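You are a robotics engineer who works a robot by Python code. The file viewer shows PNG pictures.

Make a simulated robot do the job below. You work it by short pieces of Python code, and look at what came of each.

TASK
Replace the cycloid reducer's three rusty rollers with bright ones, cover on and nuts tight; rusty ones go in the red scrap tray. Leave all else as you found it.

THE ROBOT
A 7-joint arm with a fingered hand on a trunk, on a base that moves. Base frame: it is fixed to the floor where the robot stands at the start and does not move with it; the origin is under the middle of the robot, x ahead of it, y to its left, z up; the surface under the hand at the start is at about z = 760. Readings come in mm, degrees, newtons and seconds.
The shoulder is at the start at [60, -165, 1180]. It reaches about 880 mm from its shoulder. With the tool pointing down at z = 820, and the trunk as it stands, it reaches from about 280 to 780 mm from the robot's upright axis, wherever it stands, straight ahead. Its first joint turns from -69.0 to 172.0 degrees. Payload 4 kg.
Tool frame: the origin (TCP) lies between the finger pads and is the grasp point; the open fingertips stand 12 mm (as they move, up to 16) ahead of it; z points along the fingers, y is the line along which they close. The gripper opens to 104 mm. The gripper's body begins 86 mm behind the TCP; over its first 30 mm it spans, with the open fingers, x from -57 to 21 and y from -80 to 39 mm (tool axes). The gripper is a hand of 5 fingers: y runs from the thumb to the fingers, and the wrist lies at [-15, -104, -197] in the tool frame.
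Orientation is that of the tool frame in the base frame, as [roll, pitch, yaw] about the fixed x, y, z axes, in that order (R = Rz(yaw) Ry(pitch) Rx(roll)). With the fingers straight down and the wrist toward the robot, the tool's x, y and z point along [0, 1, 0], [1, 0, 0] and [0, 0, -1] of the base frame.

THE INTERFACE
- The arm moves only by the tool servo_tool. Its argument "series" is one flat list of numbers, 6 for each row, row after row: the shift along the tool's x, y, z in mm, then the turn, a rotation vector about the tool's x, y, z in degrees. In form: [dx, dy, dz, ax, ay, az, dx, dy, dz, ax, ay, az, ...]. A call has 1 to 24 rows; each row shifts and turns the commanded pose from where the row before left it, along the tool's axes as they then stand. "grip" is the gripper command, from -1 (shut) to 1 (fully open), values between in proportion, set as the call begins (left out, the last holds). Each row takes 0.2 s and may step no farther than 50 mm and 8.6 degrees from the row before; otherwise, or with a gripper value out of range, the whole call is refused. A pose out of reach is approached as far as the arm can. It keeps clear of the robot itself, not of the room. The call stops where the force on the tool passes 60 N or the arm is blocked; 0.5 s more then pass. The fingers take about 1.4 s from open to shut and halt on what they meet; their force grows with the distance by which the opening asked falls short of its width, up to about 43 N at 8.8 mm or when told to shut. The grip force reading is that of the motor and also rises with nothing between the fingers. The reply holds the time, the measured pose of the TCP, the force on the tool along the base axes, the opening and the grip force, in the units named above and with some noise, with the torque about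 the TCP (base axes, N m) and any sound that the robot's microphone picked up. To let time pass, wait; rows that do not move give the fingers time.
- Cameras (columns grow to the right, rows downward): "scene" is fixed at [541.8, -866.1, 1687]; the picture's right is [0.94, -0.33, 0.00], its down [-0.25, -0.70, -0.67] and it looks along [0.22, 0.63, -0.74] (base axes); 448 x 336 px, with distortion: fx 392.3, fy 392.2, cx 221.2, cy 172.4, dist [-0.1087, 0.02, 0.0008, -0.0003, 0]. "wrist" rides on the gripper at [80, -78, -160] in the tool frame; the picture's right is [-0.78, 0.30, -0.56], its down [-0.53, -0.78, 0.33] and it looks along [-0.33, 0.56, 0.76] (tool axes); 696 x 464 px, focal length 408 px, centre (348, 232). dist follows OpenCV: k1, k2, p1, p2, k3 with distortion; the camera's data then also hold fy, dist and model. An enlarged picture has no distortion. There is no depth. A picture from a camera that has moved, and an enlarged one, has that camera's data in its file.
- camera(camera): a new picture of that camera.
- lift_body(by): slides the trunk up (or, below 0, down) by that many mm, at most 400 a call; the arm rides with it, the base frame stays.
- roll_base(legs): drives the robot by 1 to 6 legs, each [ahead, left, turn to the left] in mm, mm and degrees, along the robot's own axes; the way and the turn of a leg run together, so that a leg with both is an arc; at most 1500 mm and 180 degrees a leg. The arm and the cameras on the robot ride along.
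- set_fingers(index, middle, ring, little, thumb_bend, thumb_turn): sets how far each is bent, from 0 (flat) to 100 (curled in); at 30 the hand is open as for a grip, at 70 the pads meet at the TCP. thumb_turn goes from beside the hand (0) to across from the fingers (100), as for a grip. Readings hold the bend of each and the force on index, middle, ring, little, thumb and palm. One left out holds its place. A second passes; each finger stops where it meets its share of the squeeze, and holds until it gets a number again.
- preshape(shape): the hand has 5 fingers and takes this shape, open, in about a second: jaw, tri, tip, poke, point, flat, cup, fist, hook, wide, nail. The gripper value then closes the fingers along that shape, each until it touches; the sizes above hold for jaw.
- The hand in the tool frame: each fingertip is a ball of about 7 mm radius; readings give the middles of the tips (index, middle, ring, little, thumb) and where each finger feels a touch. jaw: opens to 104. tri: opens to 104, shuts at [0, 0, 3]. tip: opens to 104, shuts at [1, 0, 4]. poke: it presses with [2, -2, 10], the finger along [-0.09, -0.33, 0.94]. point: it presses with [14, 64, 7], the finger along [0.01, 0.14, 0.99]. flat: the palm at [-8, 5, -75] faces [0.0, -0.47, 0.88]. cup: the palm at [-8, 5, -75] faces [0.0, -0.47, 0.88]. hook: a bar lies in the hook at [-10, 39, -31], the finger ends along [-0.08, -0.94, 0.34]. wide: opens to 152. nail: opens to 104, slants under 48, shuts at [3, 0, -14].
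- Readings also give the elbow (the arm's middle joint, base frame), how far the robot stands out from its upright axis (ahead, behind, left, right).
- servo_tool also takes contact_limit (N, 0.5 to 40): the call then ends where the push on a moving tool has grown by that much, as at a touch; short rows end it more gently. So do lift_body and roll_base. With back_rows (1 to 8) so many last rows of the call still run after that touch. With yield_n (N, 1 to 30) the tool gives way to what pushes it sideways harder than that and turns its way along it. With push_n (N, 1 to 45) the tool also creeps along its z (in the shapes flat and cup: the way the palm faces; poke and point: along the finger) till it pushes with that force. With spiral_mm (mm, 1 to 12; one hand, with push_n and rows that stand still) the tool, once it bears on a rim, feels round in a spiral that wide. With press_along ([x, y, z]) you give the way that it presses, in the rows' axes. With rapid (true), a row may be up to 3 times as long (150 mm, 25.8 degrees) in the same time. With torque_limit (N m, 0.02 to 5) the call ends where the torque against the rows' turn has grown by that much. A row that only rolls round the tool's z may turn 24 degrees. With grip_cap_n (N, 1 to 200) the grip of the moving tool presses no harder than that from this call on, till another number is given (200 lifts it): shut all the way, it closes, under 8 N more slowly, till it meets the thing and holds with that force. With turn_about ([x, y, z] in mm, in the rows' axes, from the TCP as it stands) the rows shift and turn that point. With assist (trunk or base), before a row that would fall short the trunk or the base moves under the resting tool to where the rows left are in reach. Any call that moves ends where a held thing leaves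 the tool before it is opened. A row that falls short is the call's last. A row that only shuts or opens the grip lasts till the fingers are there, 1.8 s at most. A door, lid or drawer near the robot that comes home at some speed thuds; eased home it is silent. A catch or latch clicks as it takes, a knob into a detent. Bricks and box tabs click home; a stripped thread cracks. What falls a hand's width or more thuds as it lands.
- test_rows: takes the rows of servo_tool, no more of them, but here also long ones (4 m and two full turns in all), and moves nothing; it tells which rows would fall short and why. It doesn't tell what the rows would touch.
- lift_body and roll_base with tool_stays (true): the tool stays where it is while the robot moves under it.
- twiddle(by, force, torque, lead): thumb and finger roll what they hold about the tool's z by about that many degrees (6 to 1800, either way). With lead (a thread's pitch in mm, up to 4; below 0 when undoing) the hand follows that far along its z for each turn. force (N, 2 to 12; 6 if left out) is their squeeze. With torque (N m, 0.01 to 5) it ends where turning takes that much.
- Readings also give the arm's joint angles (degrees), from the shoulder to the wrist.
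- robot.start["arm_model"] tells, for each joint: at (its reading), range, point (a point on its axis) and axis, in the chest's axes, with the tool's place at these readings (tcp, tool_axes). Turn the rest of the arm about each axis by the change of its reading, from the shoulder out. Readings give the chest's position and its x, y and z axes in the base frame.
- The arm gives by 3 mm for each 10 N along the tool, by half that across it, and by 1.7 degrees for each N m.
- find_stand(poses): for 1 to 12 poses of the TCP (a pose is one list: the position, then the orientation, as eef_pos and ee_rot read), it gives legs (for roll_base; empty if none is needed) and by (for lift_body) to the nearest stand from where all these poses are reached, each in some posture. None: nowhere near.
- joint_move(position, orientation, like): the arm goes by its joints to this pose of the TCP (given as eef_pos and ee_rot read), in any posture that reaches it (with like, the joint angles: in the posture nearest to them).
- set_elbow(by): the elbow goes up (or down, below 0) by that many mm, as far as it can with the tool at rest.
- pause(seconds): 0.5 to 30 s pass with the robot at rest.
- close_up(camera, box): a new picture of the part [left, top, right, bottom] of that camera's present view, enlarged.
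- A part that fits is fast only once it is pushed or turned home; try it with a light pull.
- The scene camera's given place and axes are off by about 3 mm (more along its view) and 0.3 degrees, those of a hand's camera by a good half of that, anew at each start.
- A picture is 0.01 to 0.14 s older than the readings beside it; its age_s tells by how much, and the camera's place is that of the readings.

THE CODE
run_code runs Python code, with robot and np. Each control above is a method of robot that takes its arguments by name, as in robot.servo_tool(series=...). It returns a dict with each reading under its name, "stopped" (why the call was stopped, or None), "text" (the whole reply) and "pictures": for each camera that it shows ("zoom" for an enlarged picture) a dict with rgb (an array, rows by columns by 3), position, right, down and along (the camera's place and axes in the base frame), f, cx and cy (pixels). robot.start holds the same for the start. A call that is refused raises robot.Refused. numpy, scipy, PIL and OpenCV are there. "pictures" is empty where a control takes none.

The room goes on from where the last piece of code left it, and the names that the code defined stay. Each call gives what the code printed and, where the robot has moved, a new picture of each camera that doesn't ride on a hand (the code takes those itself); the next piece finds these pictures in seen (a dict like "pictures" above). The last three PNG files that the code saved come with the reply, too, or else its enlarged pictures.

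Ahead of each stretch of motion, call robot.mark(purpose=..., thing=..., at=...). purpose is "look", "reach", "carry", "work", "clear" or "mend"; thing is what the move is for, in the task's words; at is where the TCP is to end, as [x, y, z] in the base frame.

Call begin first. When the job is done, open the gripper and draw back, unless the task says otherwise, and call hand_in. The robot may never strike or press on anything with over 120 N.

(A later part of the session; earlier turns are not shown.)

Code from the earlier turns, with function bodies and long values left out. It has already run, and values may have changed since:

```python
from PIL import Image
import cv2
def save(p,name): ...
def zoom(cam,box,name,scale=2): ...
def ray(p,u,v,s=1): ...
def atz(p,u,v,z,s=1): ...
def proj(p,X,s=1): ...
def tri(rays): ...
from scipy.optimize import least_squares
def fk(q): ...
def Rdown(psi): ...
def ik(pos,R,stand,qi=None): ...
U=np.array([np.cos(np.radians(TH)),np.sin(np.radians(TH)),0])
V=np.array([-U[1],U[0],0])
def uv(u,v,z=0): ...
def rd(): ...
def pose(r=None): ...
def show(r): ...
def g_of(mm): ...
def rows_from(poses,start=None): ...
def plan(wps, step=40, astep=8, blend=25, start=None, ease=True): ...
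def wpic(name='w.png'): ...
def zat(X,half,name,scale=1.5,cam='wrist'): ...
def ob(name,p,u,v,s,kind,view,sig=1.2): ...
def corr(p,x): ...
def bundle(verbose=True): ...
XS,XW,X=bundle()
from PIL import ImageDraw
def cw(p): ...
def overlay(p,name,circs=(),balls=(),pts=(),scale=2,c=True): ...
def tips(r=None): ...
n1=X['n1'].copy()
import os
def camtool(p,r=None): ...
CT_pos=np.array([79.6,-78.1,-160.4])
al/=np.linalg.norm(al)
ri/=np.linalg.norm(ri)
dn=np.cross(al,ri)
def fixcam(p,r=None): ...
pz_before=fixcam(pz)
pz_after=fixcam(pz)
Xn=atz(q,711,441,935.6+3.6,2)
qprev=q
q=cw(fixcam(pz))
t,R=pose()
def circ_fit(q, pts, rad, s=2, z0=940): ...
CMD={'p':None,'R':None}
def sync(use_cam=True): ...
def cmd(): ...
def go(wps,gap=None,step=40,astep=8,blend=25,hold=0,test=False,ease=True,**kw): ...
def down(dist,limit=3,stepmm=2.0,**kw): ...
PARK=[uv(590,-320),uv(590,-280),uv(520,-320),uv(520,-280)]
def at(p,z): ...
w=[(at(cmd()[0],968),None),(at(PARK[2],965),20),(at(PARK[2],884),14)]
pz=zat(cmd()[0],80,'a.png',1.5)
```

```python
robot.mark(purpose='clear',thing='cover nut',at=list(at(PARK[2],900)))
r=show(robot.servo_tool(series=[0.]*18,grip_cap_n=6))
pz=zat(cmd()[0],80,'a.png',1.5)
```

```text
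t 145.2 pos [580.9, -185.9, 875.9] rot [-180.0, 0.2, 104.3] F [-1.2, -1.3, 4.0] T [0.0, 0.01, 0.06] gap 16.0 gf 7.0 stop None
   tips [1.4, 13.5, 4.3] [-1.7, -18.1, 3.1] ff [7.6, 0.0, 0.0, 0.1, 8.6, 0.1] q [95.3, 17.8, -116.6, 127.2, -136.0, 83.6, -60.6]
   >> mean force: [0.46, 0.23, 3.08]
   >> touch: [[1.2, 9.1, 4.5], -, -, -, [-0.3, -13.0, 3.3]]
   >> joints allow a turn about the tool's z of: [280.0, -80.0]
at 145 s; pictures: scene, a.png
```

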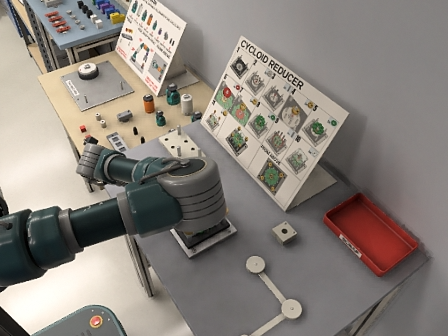

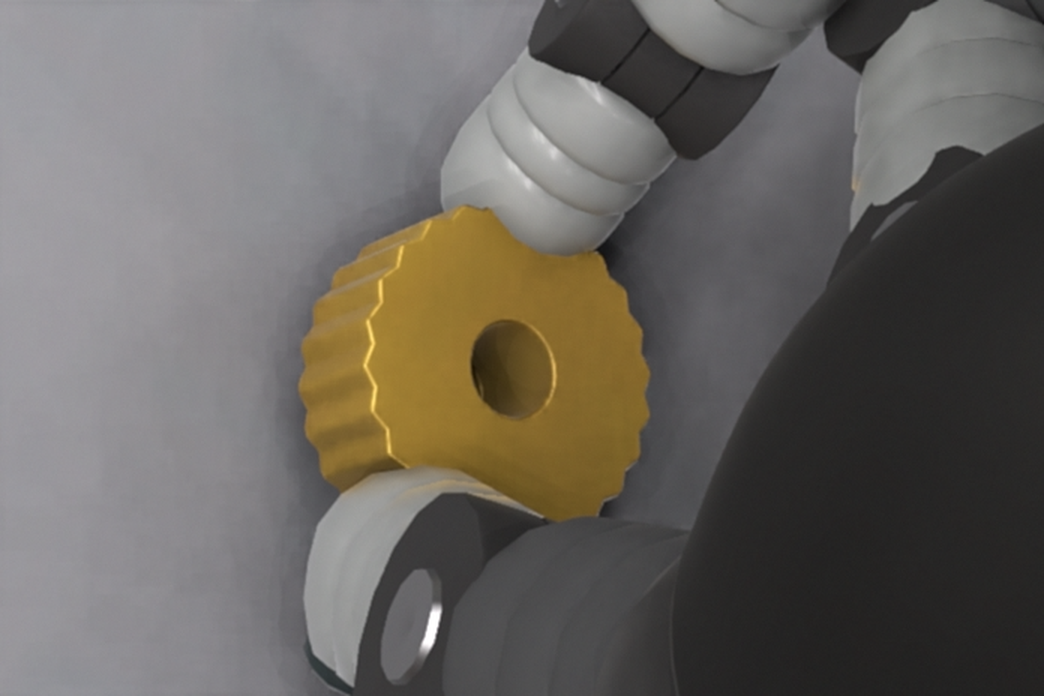

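```python
PARKED=[cmd()[0]+cmd()[1]@np.array([0,-2.,0])]
r=show(robot.servo_tool(series=[0.]*12,grip=g_of(42)))
n2=X['n2'].copy()
robot.mark(purpose='reach',thing='cover nut',at=list(at(n2,935)))
c=cmd()[0]
go([(at(c,965),None),(at(n2,975),14),(at(n2,952),14)],step=38,blend=15)
def nut_top(q,z,show_name=None):
    # yellow top face's hole centre by the dark hole nearest the picture's middle
    pass
pz=zat(n2,80,'x.png',1);q=fixcam(pz)
overlay(q,'a.png',circs=[(n2,12),(n2-[0,0,10],12),(n2,3.3)],balls=[(tips()[0],7),(tips()[1],8)]);os.remove('x.png');print(camtool(pz))
```

```text
t 147.8 pos [580.4, -186.0, 874.8] rot [-179.9, 0.2, 104.3] F [0.2, -1.1, -0.2] T [-0.01, 0.0, -0.02] gap 42.3 gf 0.0 stop None
   tips [-0.3, 27.9, 3.9] [-0.3, -29.5, 3.3] ff [0.0, 0.0, 0.0, 0.1, 0.1, 0.1] q [95.4, 18.0, -116.6, 127.4, -136.0, 83.6, -60.6]
   >> mean force: [-0.01, 0.02, 0.47]
   >> joints allow a turn about the tool's z of: [280.0, -80.0]
t 149.7 pos [713.3, -248.3, 949.4] rot [180.0, 0.1, 104.3] F [0.1, 0.3, -0.1] T [-0.03, -0.03, -0.01] gap 42.4 gf 0.1 stop None
   tips [-0.3, 27.9, 3.9] [-0.3, -29.5, 3.3] ff [0.0, 0.1, 0.0, 0.1, 0.0, 0.0] q [103.9, 38.0, -111.6, 118.7, -125.4, 69.9, -89.3]
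   >> joints allow a turn about the tool's z of: [300.0, -50.0]
(array([  82.3,  -77.9, -160.7]), [-0.3342, 0.5543, 0.7622], [-0.7764, 0.2965, -0.556])
at 150 s; pictures: scene, a.png
```

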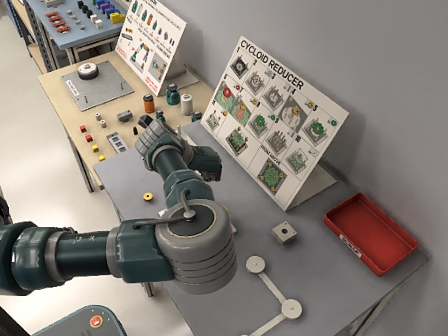

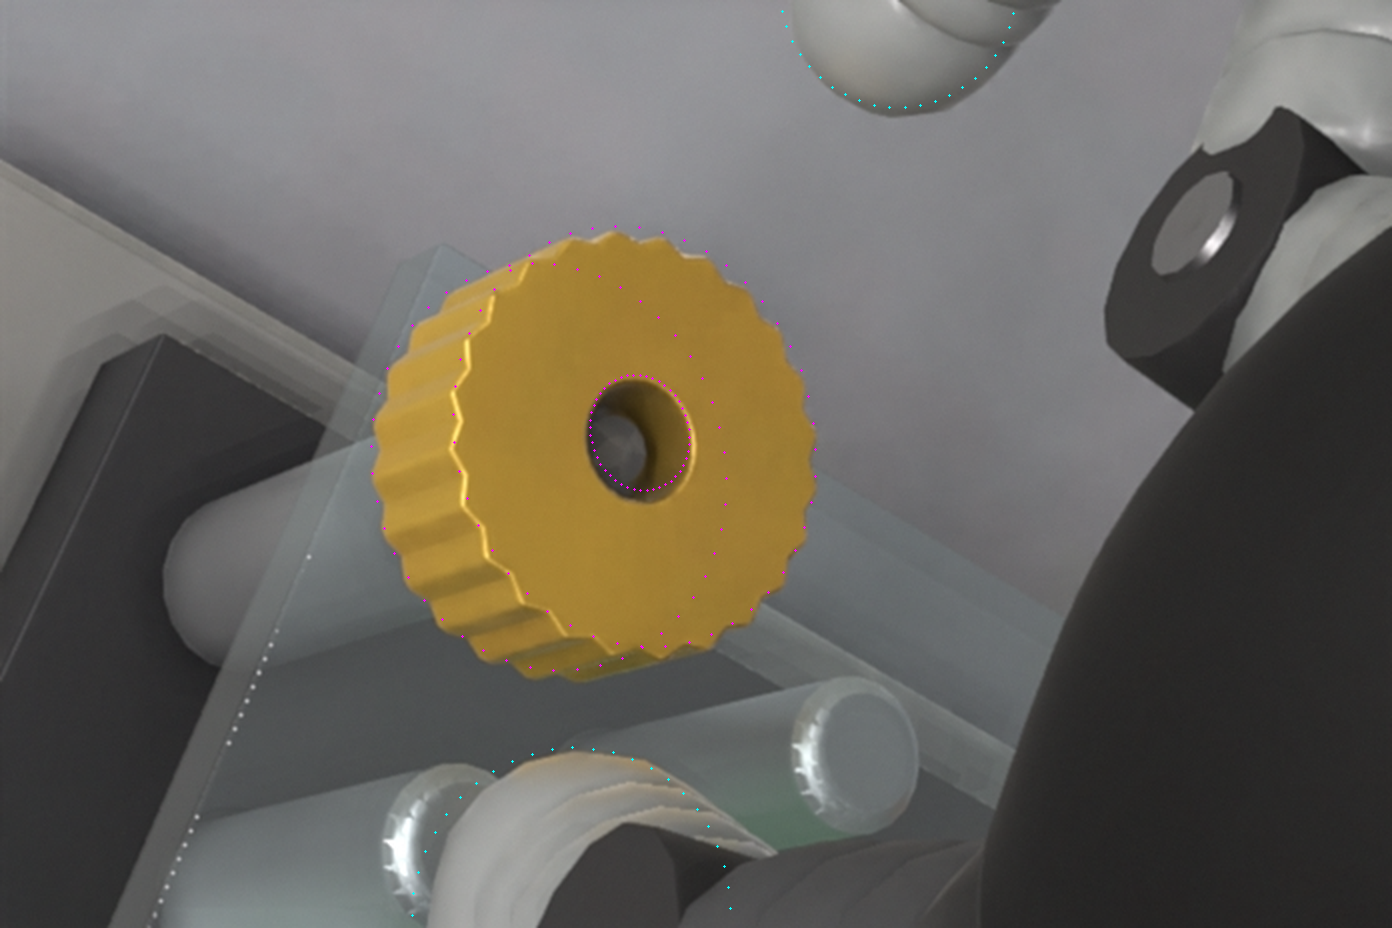

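```python
def toolcam(p):
    q=dict(p);q['position']=CT_pos.copy();q['right'],q['down'],q['along']=ri,dn,al;return cw(q)
def projn(q,Xs):
    M=np.array([q['right'],q['down'],q['along']]);c=(np.asarray(Xs)-q['position'])@M.T
    return np.c_[q['cx']+q['f']*c[:,0]/c[:,2],q['cy']+q['f']*c[:,1]/c[:,2]]
TT=np.linspace(0,2*np.pi,180,endpoint=False);CIR=np.c_[np.cos(TT),np.sin(TT),0*TT]
def ztool(Xt,half=80):
    p=robot.camera(camera='wrist')['pictures']['wrist'];u,v=projn(toolcam(p),[Xt])[0]
    H,W=p['rgb'].shape[:2];hh=half*H/W;u=np.clip(u,half,W-half);v=np.clip(v,hh,H-hh)
    return robot.close_up(camera='wrist',box=[int(round(u-half)),int(round(v-hh)),int(round(u+half)),int(round(v+hh))])['pictures']['zoom']
def draw(p,name,curves,scale=2):
    im=Image.fromarray(p['rgb']);im=im.resize((int(im.width*scale),int(im.height*scale)),Image.LANCZOS);d=ImageDraw.Draw(im)
    for cv in curves:
        for u,v in (projn(toolcam(p),cv)+0.5)*scale-0.5: d.ellipse([u-1,v-1,u+1,v+1],fill=(255,0,255))
    im.save(name)
def fit_nut(p,guess,name='a.png',scale=1.5):
    q=toolcam(p);hsv=cv2.cvtColor(p['rgb'],cv2.COLOR_RGB2HSV)
    m=((hsv[...,0]>12)&(hsv[...,0]<30)&(hsv[...,1]>150)&(hsv[...,2]>35)).astype(np.uint8)
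    m=cv2.morphologyEx(m,cv2.MORPH_OPEN,np.ones((3,3),np.uint8))
    n,lab,st,ce=cv2.connectedComponentsWithStats(m);g=projn(q,[np.array(guess)+[0,0,4]])[0]
    k=min([i for i in range(1,n) if st[i,4]>3000],key=lambda i:np.linalg.norm(ce[i]-g))
    pts=np.argwhere(lab==k)[:,::-1].astype(float)
    A=np.linspace(0,2*np.pi,90,endpoint=False);D=np.c_[np.cos(A),np.sin(A)];sup=(pts@D.T).max(0)+0.5
    def f(x):
        uvp=projn(q,np.r_[x+11.97*CIR,x+11.97*CIR+[0,0,10]]);return (uvp@D.T).max(0)-sup
    so=least_squares(f,guess,loss='cauchy',f_scale=0.8)
    x=so.x
    if name: draw(p,name,[x+12*CIR[::3],x+12*CIR[::3]+[0,0,10],x+3.5*CIR[::6]],scale)
    print('nut in tool',x,'med res',np.round(np.median(np.abs(so.fun)),2),'inl',np.mean(np.abs(so.fun)<1.5).round(2))
    return x
print('n1 at first grip');fit_nut(pz_before,[0,0,0],None);fit_nut(pz_after,[0,0,0],None)
x=fit_nut(pz,[0,0,14])
t,R=pose();print(t+R@x, cmd()[0]+cmd()[1]@x)
```

```text
n1 at first grip
nut in tool [ 0.9  0.3 -0.8] med res 0.44 inl 0.89
nut in tool [ 0.3 -0.4 -0.2] med res 0.47 inl 0.89
nut in tool [ 0.  -0.4 15.1] med res 0.4 inl 0.92
[ 712.9 -248.4  934.3] [ 712.2 -247.8  936.9]
at 150 s; pictures: a.png
```

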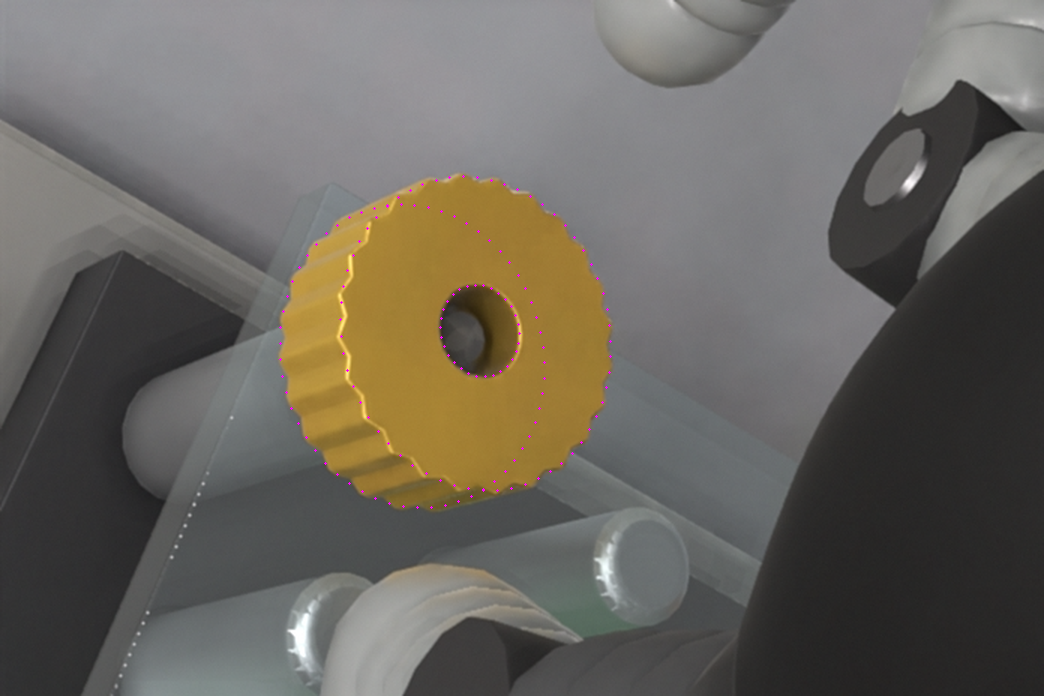

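```python
NT=np.array([0.4,0.0,-0.3])
def step_tool(d,step=8,**kw):
    c,R=cmd();return go([(c+R@np.array(d),None)],step=step,**kw)
def undo():
    tot=0
    for k in range(4):
        r=show(robot.twiddle(by=-1800,force=8,lead=-1.0));tot+=r['fingers rolled']
        if r['stopped'] or tot<-2000: break
    print('total',tot);sync();return r
step_tool(x-NT)
x=fit_nut(ztool([0,0,3]),[0,0,0],None)
print(rd()['finger forces'])
if np.abs(x-NT).max()<1.8:
    robot.mark(purpose='work',thing='cover nut',at=list(at(n2,945)))
    r=undo()
    pz=ztool([0,0,3]);x=fit_nut(pz,[0,0,0])
```

```text
t 150.9 pos [713.9, -247.6, 935.4] rot [-180.0, 0.2, 104.2] F [0.4, 0.4, 0.2] T [-0.02, 0.03, -0.01] gap 42.4 gf 0.2 stop None
   tips [-0.3, 27.9, 3.9] [-0.3, -29.5, 3.3] ff [0.1, 0.1, 0.1, 0.0, 0.0, 0.0] q [103.1, 37.4, -113.5, 118.5, -127.5, 68.8, -87.6]
   >> joints allow a turn about the tool's z of: [290.0, -50.0]
nut in tool [ 0.  -0.4  0.2] med res 0.38 inl 0.91
[0.1, 0.1, 0.1, 0.0, 0.0, 0.0]
t 225.0 pos [713.2, -247.8, 938.4] rot [180.0, 0.7, 135.0] F [-1.2, -0.6, 0.0] T [-0.01, 0.0, -0.03] gap 27.7 gf 0.0 stop None
   tips [0.1, 21.5, 4.7] [0.6, -23.0, 2.7] ff [0.0, 0.1, 0.0, 0.0, 0.1, 0.1] q [105.9, 43.8, -116.9, 116.1, -118.7, 45.5, -124.3]
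   >> mean force: [0.19, 0.47, -0.42]
   >> fingers rolled: -930.0
   >> strokes: 6
t 282.1 pos [712.3, -249.0, 945.9] rot [-179.9, 1.1, 135.3] F [0.3, 0.2, -0.1] T [-0.02, 0.01, 0.01] gap 19.4 gf 7.8 stop it has come off its thread and is still held
   tips [-0.4, 15.7, 2.9] [-0.1, -15.8, 3.4] ff [7.4, 0.0, 0.1, 0.1, 6.9, 0.0] q [107.9, 43.7, -117.9, 116.7, -117.6, 45.5, -124.6]
   >> touch: [[0.5, 11.4, 3.1], -, -, -, [-0.1, -9.8, 3.2]]
   >> fingers rolled: -720.0
   >> strokes: 5
   >> stopped: it has come off its thread and is still held
total -1650.0
nut in tool [-0.3 -0.   1.2] med res 0.79 inl 0.69
at 282 s; pictures: scene, a.png
```

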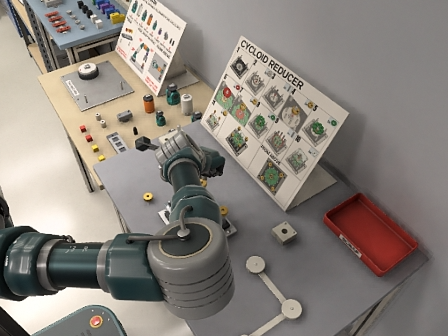

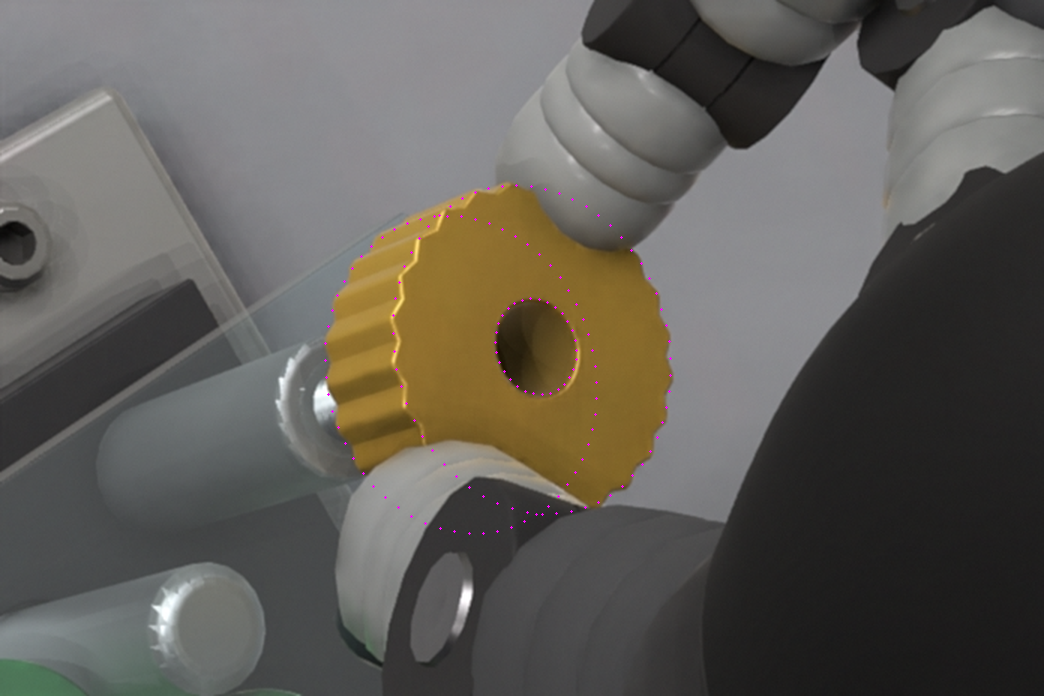

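```python
def park_nut(i):
    robot.mark(purpose='carry',thing='cover nut',at=list(at(PARK[i],876)))
    c=cmd()[0]
    r=go([(at(c,972),None),(at(PARK[i],968),18),(at(PARK[i],883),14)],step=36,blend=15,grip_cap_n=7)
    if r['stopped'] or r['finger forces'][0]<2: return False
    r=down(12,limit=2,stepmm=1.5)
    if not r['stopped']: return False
    x=fit_nut(ztool([0,0,3]),[0,0,0],None)
    PARKED.append(cmd()[0]+cmd()[1]@x)
    robot.mark(purpose='clear',thing='cover nut',at=list(at(PARK[i],900)))
    show(robot.servo_tool(series=[0.]*12,grip=g_of(42)))
    return True
def to_nut(n):
    robot.mark(purpose='reach',thing='cover nut',at=list(at(n,935)))
    c=cmd()[0]
    go([(at(c,970),None),(at(n,978),14),(at(n,952),14)],step=38,blend=15)
    return fit_nut(ztool([0,0,18]),[0,0,15])
if park_nut(0):
    x=to_nut(X['n4'])
```

```text
t 284.1 pos [650.5, -169.1, 882.3] rot [-179.9, 0.2, 104.1] F [0.0, 0.9, 0.2] T [0.03, -0.02, -0.01] gap 18.8 gf 6.5 stop None
   tips [-0.1, 15.5, 3.7] [-0.1, -15.8, 3.4] ff [5.9, 0.0, 0.0, 0.1, 5.8, 0.1] q [98.0, 19.6, -116.5, 116.5, -132.3, 74.3, -70.4]
   >> touch: [[-0.9, 12.2, 3.1], -, -, -, [-0.1, -9.0, 3.2]]
   >> joints allow a turn about the tool's z of: [280.0, -60.0]
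t 286.2 pos [649.8, -167.0, 874.1] rot [180.0, 0.2, 104.1] F [0.3, -0.2, 2.0] T [0.0, -0.03, -0.02] gap 19.1 gf 7.1 stop stopped in row 8: the force on the tool changed by as much as was asked; the commanded pose now lies on the row's line, as far along as the tool got
   tips [-0.1, 15.5, 3.7] [-0.1, -15.8, 3.4] ff [5.9, 0.0, 0.0, 0.0, 6.3, 0.0] q [97.1, 19.2, -116.9, 115.9, -133.3, 74.0, -70.0]
   >> touch: [[0.2, 11.1, 4.5], -, -, -, [-0.4, -10.0, 3.2]]
   >> joints allow a turn about the tool's z of: [280.0, -60.0]
   >> stopped in row 8: the force on the tool changed by as much as was asked; the commanded pose now lies on the row's line, as far along as the tool got
nut in tool [-0.9 -0.1  1.2] med res 0.68 inl 0.64
t 288.1 pos [649.3, -167.2, 874.1] rot [-179.9, 0.2, 104.1] F [1.0, 0.3, 0.4] T [-0.03, 0.0, 0.0] gap 42.1 gf 0.0 stop None
   tips [0.1, 28.0, 3.9] [-0.8, -29.3, 2.9] ff [0.0, 0.1, 0.1, 0.0, 0.0, 0.1] q [97.1, 19.2, -116.9, 116.0, -133.3, 74.1, -69.9]
   >> mean force: [-0.24, 0.0, 0.35]
   >> joints allow a turn about the tool's z of: [280.0, -60.0]
t 290.4 pos [643.9, -362.7, 953.7] rot [-179.9, 0.2, 104.3] F [-0.6, 0.2, 0.7] T [-0.02, 0.01, 0.0] gap 42.1 gf 0.1 stop None
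   tips [0.1, 28.0, 3.9] [-0.8, -29.3, 2.9] ff [0.1, 0.0, 0.0, 0.0, 0.0, 0.0] q [111.9, 60.2, -120.4, 140.0, -130.2, 70.4, -91.0]
   >> joints allow a turn about the tool's z of: [300.0, -50.0]
nut in tool [-0.9 -0.4 17.5] med res 0.38 inl 0.93
at 290 s; pictures: scene, a.png
```

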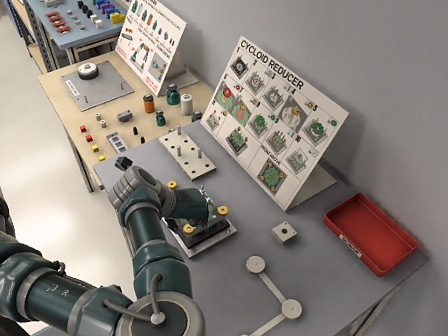

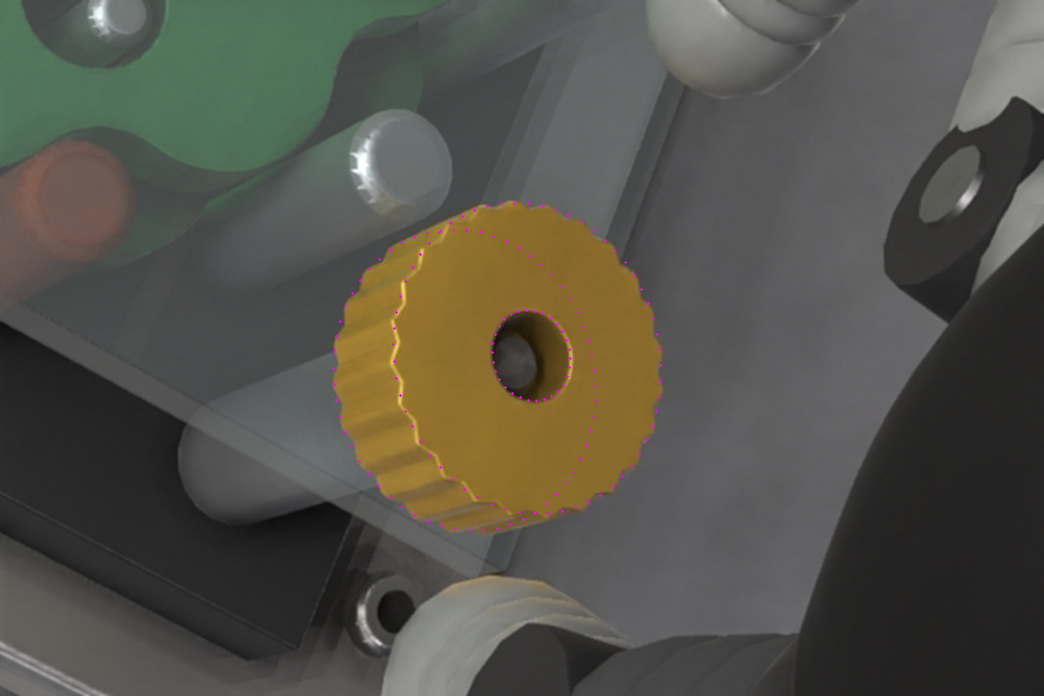

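```python
NT=np.array([0.4,0.0,-0.6])
step_tool(x-NT)
x=fit_nut(ztool([0,0,3]),[0,0,0],None)
print(robot.test_rows(series=[0,0,0,0,0,10]*14)['text'])
print(robot.test_rows(series=[0,0,0,0,0,-10]*4)['text'])
```

```text
t 291.7 pos [642.7, -363.7, 934.3] rot [-179.9, 0.2, 104.2] F [0.1, -0.4, -0.3] T [0.01, 0.04, -0.03] gap 42.1 gf 0.0 stop None
   tips [0.1, 28.0, 3.9] [-0.8, -29.3, 2.9] ff [0.0, 0.1, 0.0, 0.0, 0.0, 0.0] q [108.9, 60.3, -121.6, 139.9, -134.5, 69.7, -89.5]
   >> joints allow a turn about the tool's z of: [300.0, -50.0]
nut in tool [ 1.5  1.4 -1.1] med res 0.49 inl 0.88
every row is in reach
fingertips at the last pose, as now bent (base frame): [[627.0, -385.0, 931.0], [640.0, -354.0, 982.0], [628.0, -342.0, 991.0], [618.0, -334.0, 997.0], [661.0, -339.0, 932.0]]
every row is in reach
fingertips at the last pose, as now bent (base frame): [[660.0, -340.0, 931.0], [648.0, -370.0, 982.0], [660.0, -383.0, 991.0], [669.0, -390.0, 997.0], [627.0, -386.0, 932.0]]
at 292 s; pictures: scene, 098_zoom.png
```

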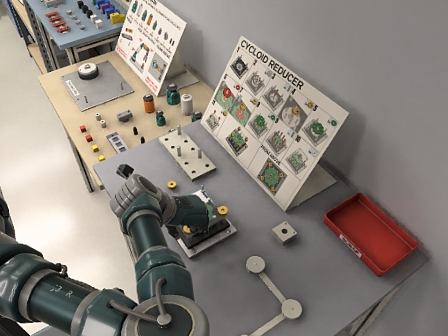

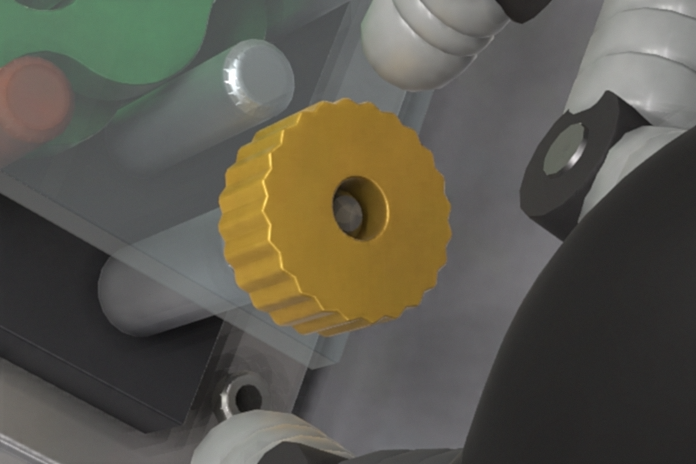

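```python
step_tool([1.1,1.2,-0.3],ease=False)
x=fit_nut(ztool([0,0,3]),[0,0,0],None)
robot.mark(purpose='work',thing='cover nut',at=list(at(X['n4'],945)))
r=undo()
pz=ztool([0,0,3]);x=fit_nut(pz,[0,0,0])
```

```text
t 292.4 pos [645.0, -362.3, 935.2] rot [-179.9, 0.2, 104.2] F [0.1, -1.0, -0.5] T [0.03, 0.0, 0.03] gap 42.1 gf 0.1 stop None
   tips [0.1, 28.0, 3.9] [-0.8, -29.3, 2.9] ff [0.0, 0.0, 0.0, 0.0, 0.0, 0.0] q [108.8, 59.7, -121.4, 139.5, -134.3, 69.7, -89.3]
   >> joints allow a turn about the tool's z of: [300.0, -50.0]
nut in tool [-0.4 -0.5 -0.7] med res 0.37 inl 0.92
t 308.7 pos [645.3, -362.0, 935.5] rot [-179.5, 0.3, 129.0] F [-0.8, -0.9, -0.2] T [0.03, -0.02, -0.04] gap 16.7 gf 7.9 stop the arm was blocked (upper arm on something outside); the commanded pose is now the measured one
   tips [-0.6, 14.9, 4.4] [-0.8, -15.7, 2.7] ff [7.7, 0.0, 0.0, 0.1, 8.9, 0.0] q [105.7, 69.1, -117.0, 136.5, -125.6, 53.0, -124.9]
   >> touch: [[0.5, 11.8, 4.0], -, -, -, [0.2, -10.8, 3.1]]
   >> the upper arm leant on something, up to 15 N
   >> stops so far: 1
   >> stopped: the arm was blocked (upper arm on something outside); the commanded pose is now the measured one
   >> fingers rolled: -166.0
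   >> strokes: 2
total -166.0
nut in tool [-0.2 -0.6 -0.3] med res 0.71 inl 0.71
at 309 s; pictures: scene, a.png
```

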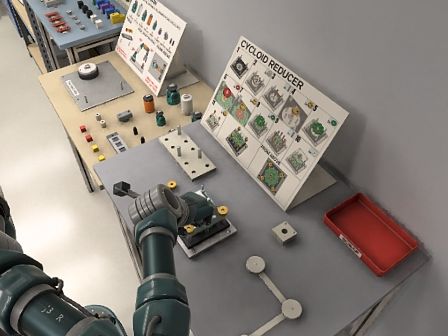

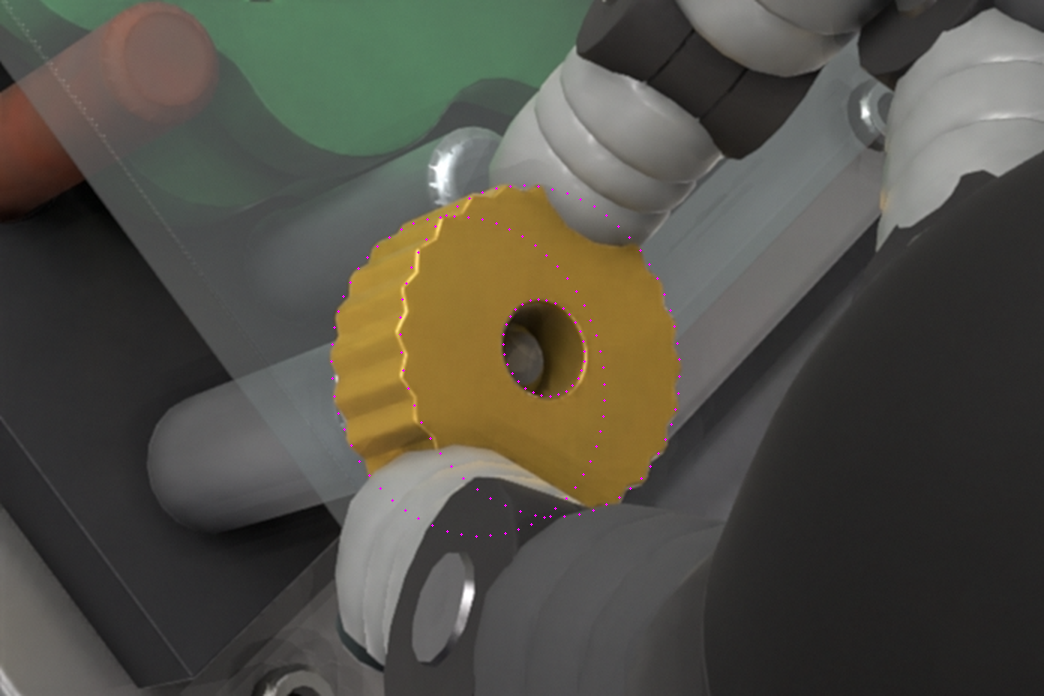

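```python
print(r['text'])
p=zoom('scene',[0,168,224,336],'a.png',2.5)
pw=wpic()
```

```text
time: 308.7
eef_pos: [645.3, -362.0, 935.5]
ee_rot: [-179.5, 0.3, 129.0]
contact_force: [-0.8, -0.9, -0.2]
ft_torque: [0.03, -0.02, -0.04]
finger_gap: 16.7
grasp_force: 7.9
shape: tip
bend: [63.0, 100.0, 100.0, 100.0, 64.0, 100.0]
finger forces: [7.7, 0.0, 0.0, 0.1, 8.9, 0.0]
fingertips: [[-0.6, 14.9, 4.4], [-7.7, -2.9, -58.8], [-24.9, -4.8, -64.7], [-37.1, -6.3, -69.9], [-0.8, -15.7, 2.7]]
touch: [[0.5, 11.8, 4.0], -, -, -, [0.2, -10.8, 3.1]]
joint angles: [105.7, 69.1, -117.0, 136.5, -125.6, 53.0, -124.9]
elbow: [502.6, -740.1, 1206.2]
the upper arm leant on something, up to 15 N
trunk travel left (down, up): [-673.0, 237.0]
robot x, y, heading: [195.8, -328.2, 14.1]
stands out: [479.0, 240.0, 240.0, 550.0]
chest position: [197.3, -328.8, 1178.0]
chest axes: [[0.969, 0.247, -0.0029], [-0.2469, 0.969, 0.0029], [0.0035, -0.0021, 1.0]]
stops so far: 1
stopped: the arm was blocked (upper arm on something outside); the commanded pose is now the measured one
fingers rolled: -166.0
strokes: 2
at 309 s; pictures: a.png, w.png
```

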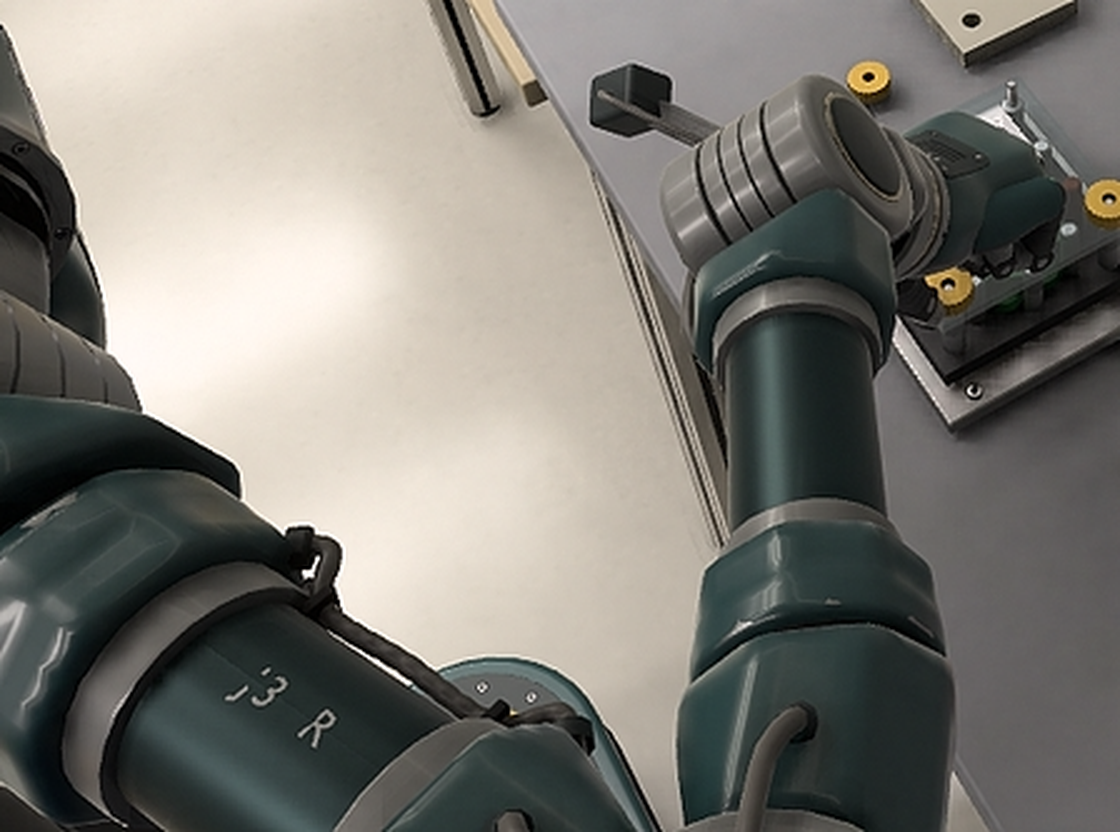

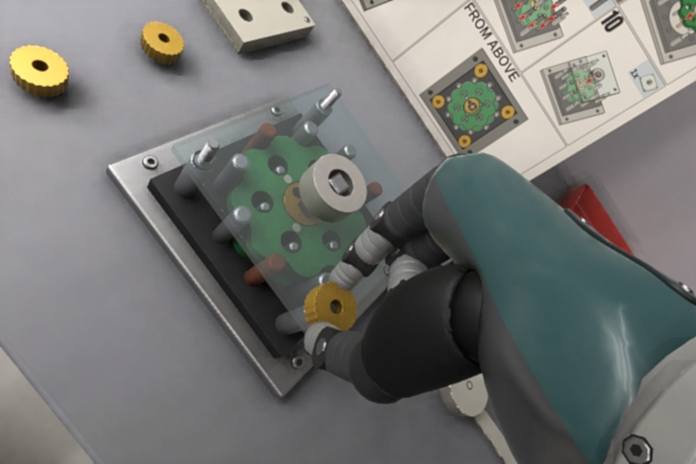

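```python
a=cv2.cvtColor(robot.start['pictures']['scene']['rgb'],cv2.COLOR_RGB2GRAY)[40:280,240:440].astype(np.float32)
b=cv2.cvtColor(robot.camera(camera='scene')['pictures']['scene']['rgb'],cv2.COLOR_RGB2GRAY)[40:280,240:440].astype(np.float32)
print('scene shift px',cv2.phaseCorrelate(a,b))
print('cam u,v',np.array([541.8,-866.1,0])@U,np.array([541.8,-866.1,0])@V,'elbow',np.array(r['elbow'])@U,np.array(r['elbow'])@V)
qn=np.array(r['joint angles'])
for su,sv in [(110,-366),(110,-296),(110,-276)]:
    b=uv(su,sv);print('stand',su,sv)
    for n,p_,psis in [('n4',X['n4'],(54,39,0,-40,-100)),('n3',X['n3'],(45,14,-100)),('r0',X['r0'],(-76,-50,55)),('r7',X['r7'],(32,)),('r3',X['r3'],(-4,)),('tray',uv(885,-665,905),(-30,-10,5)),('park',uv(540,-190,880),(14,))]:
      for psi in psis:
        q,e,m,el=ik(p_,Rdown(psi),(b[0],b[1],14,1180),qn);print('  ',n,psi,q,round(e,1),round(m),'elbow u,v,z',round(el@U),round(el@V),round(el[2]))
```

```text
scene shift px ((-0.002717954792473165, 0.00821393637697554), 0.9763485369682312)
cam u,v 316.1776707174626 -971.4464115635406 elbow 308.62423709300174 -839.7058117452581
stand 110 -366
   n4 54 [  79.7   72.5  -88.6  131.2 -112.4   51.2 -155.4] 0.0 13 elbow u,v,z 286 -848 1160
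   n4 39 [  75.4   70.7  -84.5  135.3 -125.4   60.2 -132.8] 0.0 9 elbow u,v,z 295 -844 1150
   n4 0 [  91.4   57.3 -102.8  138.4 -134.9   86.7  -80.6] 0.0 6 elbow u,v,z 367 -805 1182
   n4 -40 [ 111.3   36.2 -123.2  129.7 -110.6   94.2  -33.4] 0.0 14 elbow u,v,z 436 -717 1274
   n4 -100 [ 111.5   26.5 -125.3  107.8  -73.8   97.8    5.3] 0.0 17 elbow u,v,z 461 -667 1284
   n3 45 [  86.4   61.3  -94.4  115.  -112.3   50.6 -149.8] 0.0 22 elbow u,v,z 347 -819 1168
   n3 14 [  86.    56.   -94.3  120.3 -130.8   70.6 -107.5] 0.0 24 elbow u,v,z 373 -800 1165
   n3 -100 [ 107.3   20.5 -124.8   85.6  -76.   100.5   -9.8] 0.0 14 elbow u,v,z 480 -633 1267
   r0 -76 [ 107.3   10.4 -123.2   97.7  -81.8   95.5  -10.4] 0.0 20 elbow u,v,z 492 -574 1271
   r0 -50 [ 108.2   14.3 -122.6  108.5  -97.4   91.7  -25.1] 0.0 23 elbow u,v,z 487 -598 1275
   r0 55 [  85.7   51.6  -98.2  121.7 -121.    50.7 -140.5] 0.0 22 elbow u,v,z 393 -784 1161
   r7 32 [  73.9   62.3  -87.7  135.7 -136.1   67.6 -116.9] 0.0 8 elbow u,v,z 336 -822 1133
   r3 -4 [  93.    43.7 -106.4  118.3 -132.3   80.8  -79.4] 0.0 26 elbow u,v,z 426 -751 1189
   tray -30 [  86.1   23.2 -101.2   35.  -115.8   61.5 -112.9] 0.0 33 elbow u,v,z 486 -646 1155
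   tray -10 [  85.6   29.9  -98.4   42.  -111.2   52.  -132.8] 0.0 39 elbow u,v,z 471 -682 1155
   tray 5 [  84.3   32.1  -94.8   41.2 -102.1   46.7 -155. ] 0.0 17 elbow u,v,z 464 -694 1150
   park 14 [  94.3   -3.  -111.6  105.  -126.8   82.2  -63. ] 0.0 20 elbow u,v,z 505 -493 1199
stand 110 -296
   n4 54 [ 118.    80.9 -129.9  127.3  -98.8   41.  -172. ] 0.1 0 elbow u,v,z 234 -793 1202
   n4 39 [  66.4   82.4  -75.3  132.1 -116.3   52.8 -148.5] 0.0 12 elbow u,v,z 228 -794 1160
   n4 0 [  77.1   72.8  -87.1  138.4 -136.3   81.1  -96.2] 0.0 6 elbow u,v,z 284 -779 1155
   n4 -40 [ 105.7   53.7 -118.   132.6 -120.6   97.9  -46.5] 0.0 11 elbow u,v,z 377 -723 1230
   n4 -100 [ 111.8   38.3 -126.5  111.2  -81.3  100.4   -0.7] 0.0 15 elbow u,v,z 428 -658 1273
   n3 45 [  82.1   70.   -89.2  112.1 -103.8   48.9 -165. ] 0.0 7 elbow u,v,z 301 -772 1163
   n3 14 [  80.5   66.5  -87.9  119.2 -128.2   65.4 -119. ] 0.0 25 elbow u,v,z 319 -764 1156
   n3 -100 [ 107.6   30.3 -125.2   89.   -82.3  101.   -14.7] 0.0 14 elbow u,v,z 458 -617 1261
   r0 -76 [ 108.1   21.6 -124.8  104.6  -87.9   95.4  -13.3] 0.0 20 elbow u,v,z 476 -570 1271
   r0 -50 [ 107.7   27.1 -123.3  115.  -104.7   92.8  -29.4] 0.0 22 elbow u,v,z 466 -600 1265
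   r0 55 [  84.3   63.1  -96.6  121.8 -113.4   47.  -154.6] 0.0 17 elbow u,v,z 338 -754 1162
   r7 32 [  65.9   75.4  -79.1  134.5 -130.3   58.9 -130.2] 0.0 9 elbow u,v,z 264 -784 1142
   r3 -4 [  86.4   56.3  -98.8  119.9 -135.1   78.1  -90.6] 0.0 24 elbow u,v,z 371 -732 1165
   tray -30 [  84.7   24.6  -98.7   24.8 -112.1   56.6 -124.8] 0.0 23 elbow u,v,z 483 -583 1149
   tray -10 [  84.    31.1  -95.1   31.5 -104.9   48.7 -147.1] 0.0 25 elbow u,v,z 467 -618 1148
   tray 5 [  83.8   32.2  -94.9   28.9  -90.2   44.8 -172. ] 1.1 0 elbow u,v,z 463 -624 1147
   park 14 [  96.2    7.9 -114.6  115.9 -130.3   80.8  -61.8] 0.0 28 elbow u,v,z 505 -489 1210
stand 110 -276
   n4 54 [ 133.7   80.4 -147.   127.1  -98.7   38.7 -172. ] 10.4 0 elbow u,v,z 227 -773 1215
   n4 39 [  61.3   85.1  -70.2  130.6 -113.1   50.8 -153.3] 0.0 13 elbow u,v,z 212 -777 1164
   n4 0 [  72.2   76.5  -81.8  137.7 -135.8   78.6 -100.1] 0.0 6 elbow u,v,z 262 -766 1153
   n4 -40 [ 103.1   58.6 -115.2  132.8 -123.3   98.5  -51.1] 0.0 11 elbow u,v,z 356 -721 1216
   n4 -100 [ 111.8   41.6 -126.6  111.7  -83.6  101.4   -2.9] 0.0 14 elbow u,v,z 417 -654 1269
   n3 45 [  79.9   72.   -86.6  110.7 -101.2   48.8 -169.7] 0.0 2 elbow u,v,z 289 -757 1160
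   n3 14 [  79.1   69.2  -86.2  118.4 -126.9   63.7 -122.4] 0.0 26 elbow u,v,z 304 -750 1156
   n3 -100 [ 107.5   33.1 -125.    89.5  -84.3  101.3  -16.5] 0.0 14 elbow u,v,z 450 -611 1259
   r0 -76 [ 108.1   25.  -125.   106.1  -90.    95.8  -14.6] 0.0 19 elbow u,v,z 470 -569 1268
   r0 -50 [ 107.2   31.  -123.1  116.4 -107.1   93.4  -31.3] 0.0 22 elbow u,v,z 457 -601 1260
   r0 55 [  83.3   66.1  -95.4  121.3 -110.6   46.3 -159.3] 0.0 13 elbow u,v,z 322 -742 1161
   r7 32 [  63.5   78.8  -76.6  133.6 -128.    56.2 -134.1] 0.0 10 elbow u,v,z 246 -769 1147
   r3 -4 [  84.3   59.6  -96.3  119.8 -135.3   76.8  -93.9] 0.0 24 elbow u,v,z 355 -723 1160
   tray -30 [  84.    23.2  -97.3   18.4 -110.1   54.8 -130.4] 0.0 16 elbow u,v,z 485 -556 1145
   tray -10 [  83.4   30.3  -93.4   26.3 -102.5   47.9 -152.9] 0.0 19 elbow u,v,z 469 -594 1145
   tray 5 [  83.9   34.2  -95.6   30.2  -90.    43.8 -172. ] 8.5 0 elbow u,v,z 458 -614 1148
   park 14 [  96.1   11.5 -115.1  118.7 -131.8   80.7  -62.3] 0.0 25 elbow u,v,z 503 -490 1209
at 309 s; pictures: none, as the robot has not moved
```

```python
robot.mark(purpose='mend',thing='cover nut',at=list(at(X['n4'],939)))
r=show(robot.servo_tool(series=[0,0,0,0,0,0, 0,0,0,0,0,0, 0,0,-4,0,0,0],grip=g_of(42)))
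r=show(robot.roll_base(legs=[[0,100,0]],tool_stays=True));sync()
print(r['elbow'],np.array(r['elbow'])@U,np.array(r['elbow'])@V,r['stands out'],r['robot x, y, heading'])
x=fit_nut(ztool([0,0,5]),[0,0,3])
```

```text
t 310.8 pos [645.9, -361.2, 938.5] rot [-179.8, 0.3, 129.0] F [-0.2, -0.8, 0.6] T [-0.01, -0.03, -0.03] gap 40.9 gf 0.0 stop None
   tips [-0.1, 28.0, 4.1] [-0.5, -28.8, 3.4] ff [0.1, 0.1, 0.0, 0.0, 0.1, 0.0] q [106.2, 69.2, -116.7, 136.7, -124.9, 53.3, -125.2]
   >> joints allow a turn about the tool's z of: [320.0, -20.0]
   >> the upper arm leant on something, up to 9 N
   >> stops so far: 1
t 313.3 pos [645.1, -361.5, 938.8] rot [-179.8, 0.3, 129.0] F [0.0, -0.6, -0.4] T [0.02, 0.03, 0.01] gap 40.9 gf 0.0 stop stopped in leg 1: the robot was blocked (the scanner: something stands in an arm's way); the commanded pose is now the measured one
   tips [-0.1, 28.0, 4.1] [-0.5, -28.8, 3.4] ff [0.0, 0.0, 0.1, 0.0, 0.0, 0.1] q [105.9, 69.1, -116.8, 136.5, -125.1, 53.1, -125.2]
   >> the upper arm leant on something, up to 9 N
   >> stops so far: 2
   >> stopped in leg 1: the robot was blocked (the scanner: something stands in an arm's way); the commanded pose is now the measured one
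[500.4, -740.6, 1208.3] 306.3686255473947 -839.6587314380768 [480.0, 240.0, 240.0, 550.0] [195.8, -328.3, 14.1]
nut in tool [-0.  -1.5  1.9] med res 0.52 inl 0.9
at 313 s; pictures: scene, a.png
```

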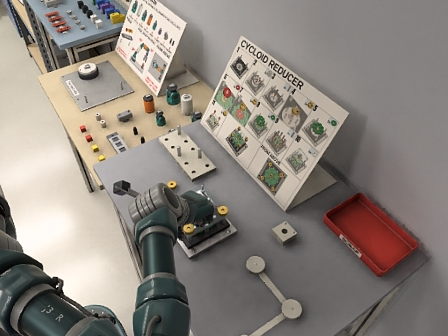

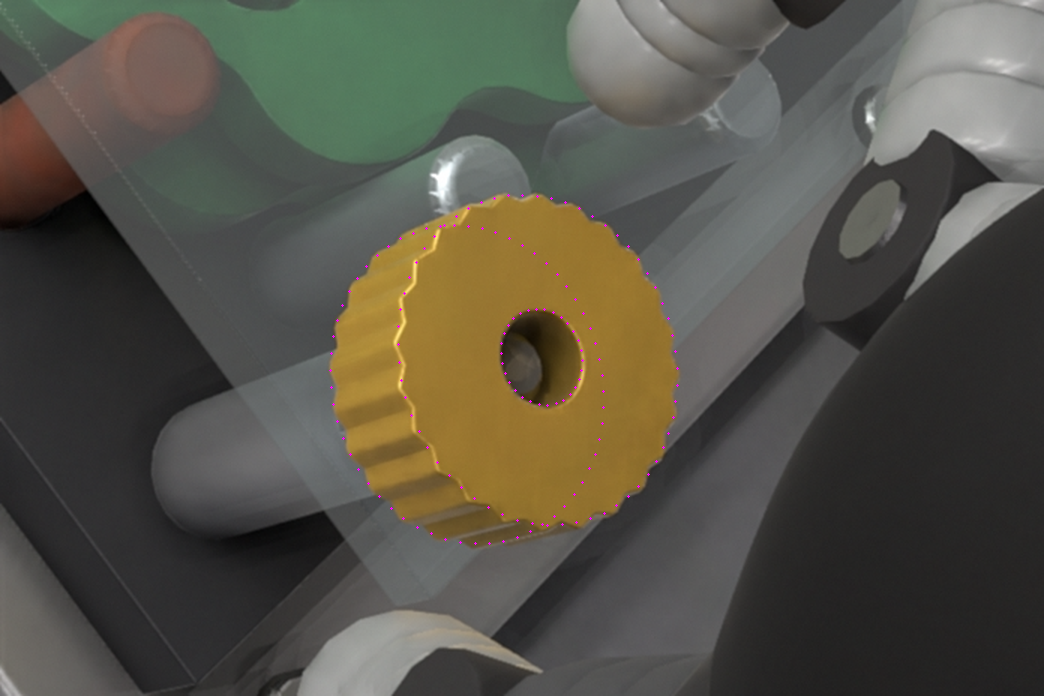

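```python
c,R=cmd();c2=c+R@np.array([0,-1.2,0])
r=go([(c2,-20),(c2,-70)],astep=8,blend=1)
print(r['elbow'],np.array(r['elbow'])@U,np.array(r['elbow'])@V,r['stands out'])
pw=wpic()
for z in (0,400,800,1000,1200): print(z,proj(pw,[542,-866,z]))
```

```text
t 316.9 pos [644.4, -362.5, 936.5] rot [-180.0, 0.1, 20.0] F [-0.5, 1.4, 0.6] T [-0.01, 0.01, 0.01] gap 40.9 gf 0.1 stop None
   tips [-0.1, 28.0, 4.1] [-0.5, -28.8, 3.4] ff [0.0, 0.0, 0.0, 0.0, 0.0, 0.0] q [109.1, 31.9, -119.3, 120.3, -92.7, 102.0, -11.8]
   >> joints allow a turn about the tool's z of: [210.0, -130.0]
   >> the upper arm leant on something, up to 6 N
   >> stops so far: 2
[608.1, -560.9, 1266.9] 454.3428399065799 -691.3515775823644 [456.0, 240.0, 240.0, 408.0]
0 [285.9 281. ]
400 [363.3 239.3]
800 [515.6 157. ]
1000 [664.8  76.5]
1200 [954.  -79.6]
at 317 s; pictures: scene, w.png
```

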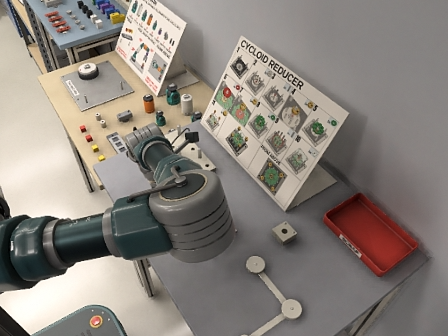

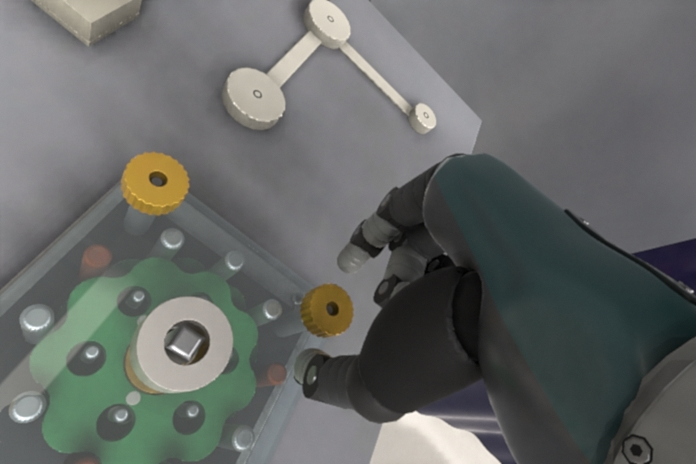

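```python
q=cw(fixcam(pw))
for a in [(415,412),(475,435),(497,460)]:
    w=atz(q,*a,0);print('floor edge',w@U,w@V)
w=atz(q,481,120,864);print('table corner',w@U,w@V)
pz_w=zoom('wrist',[0,130,400,464],'a.png',2)
```

```text
floor edge -303.13454884571473 -872.8839360847697
floor edge -592.1087230897668 -933.2962844677465
floor edge -724.3074412425946 -905.018577039724
table corner 439.2295387622411 -857.6327666307023
at 317 s; pictures: a.png
```

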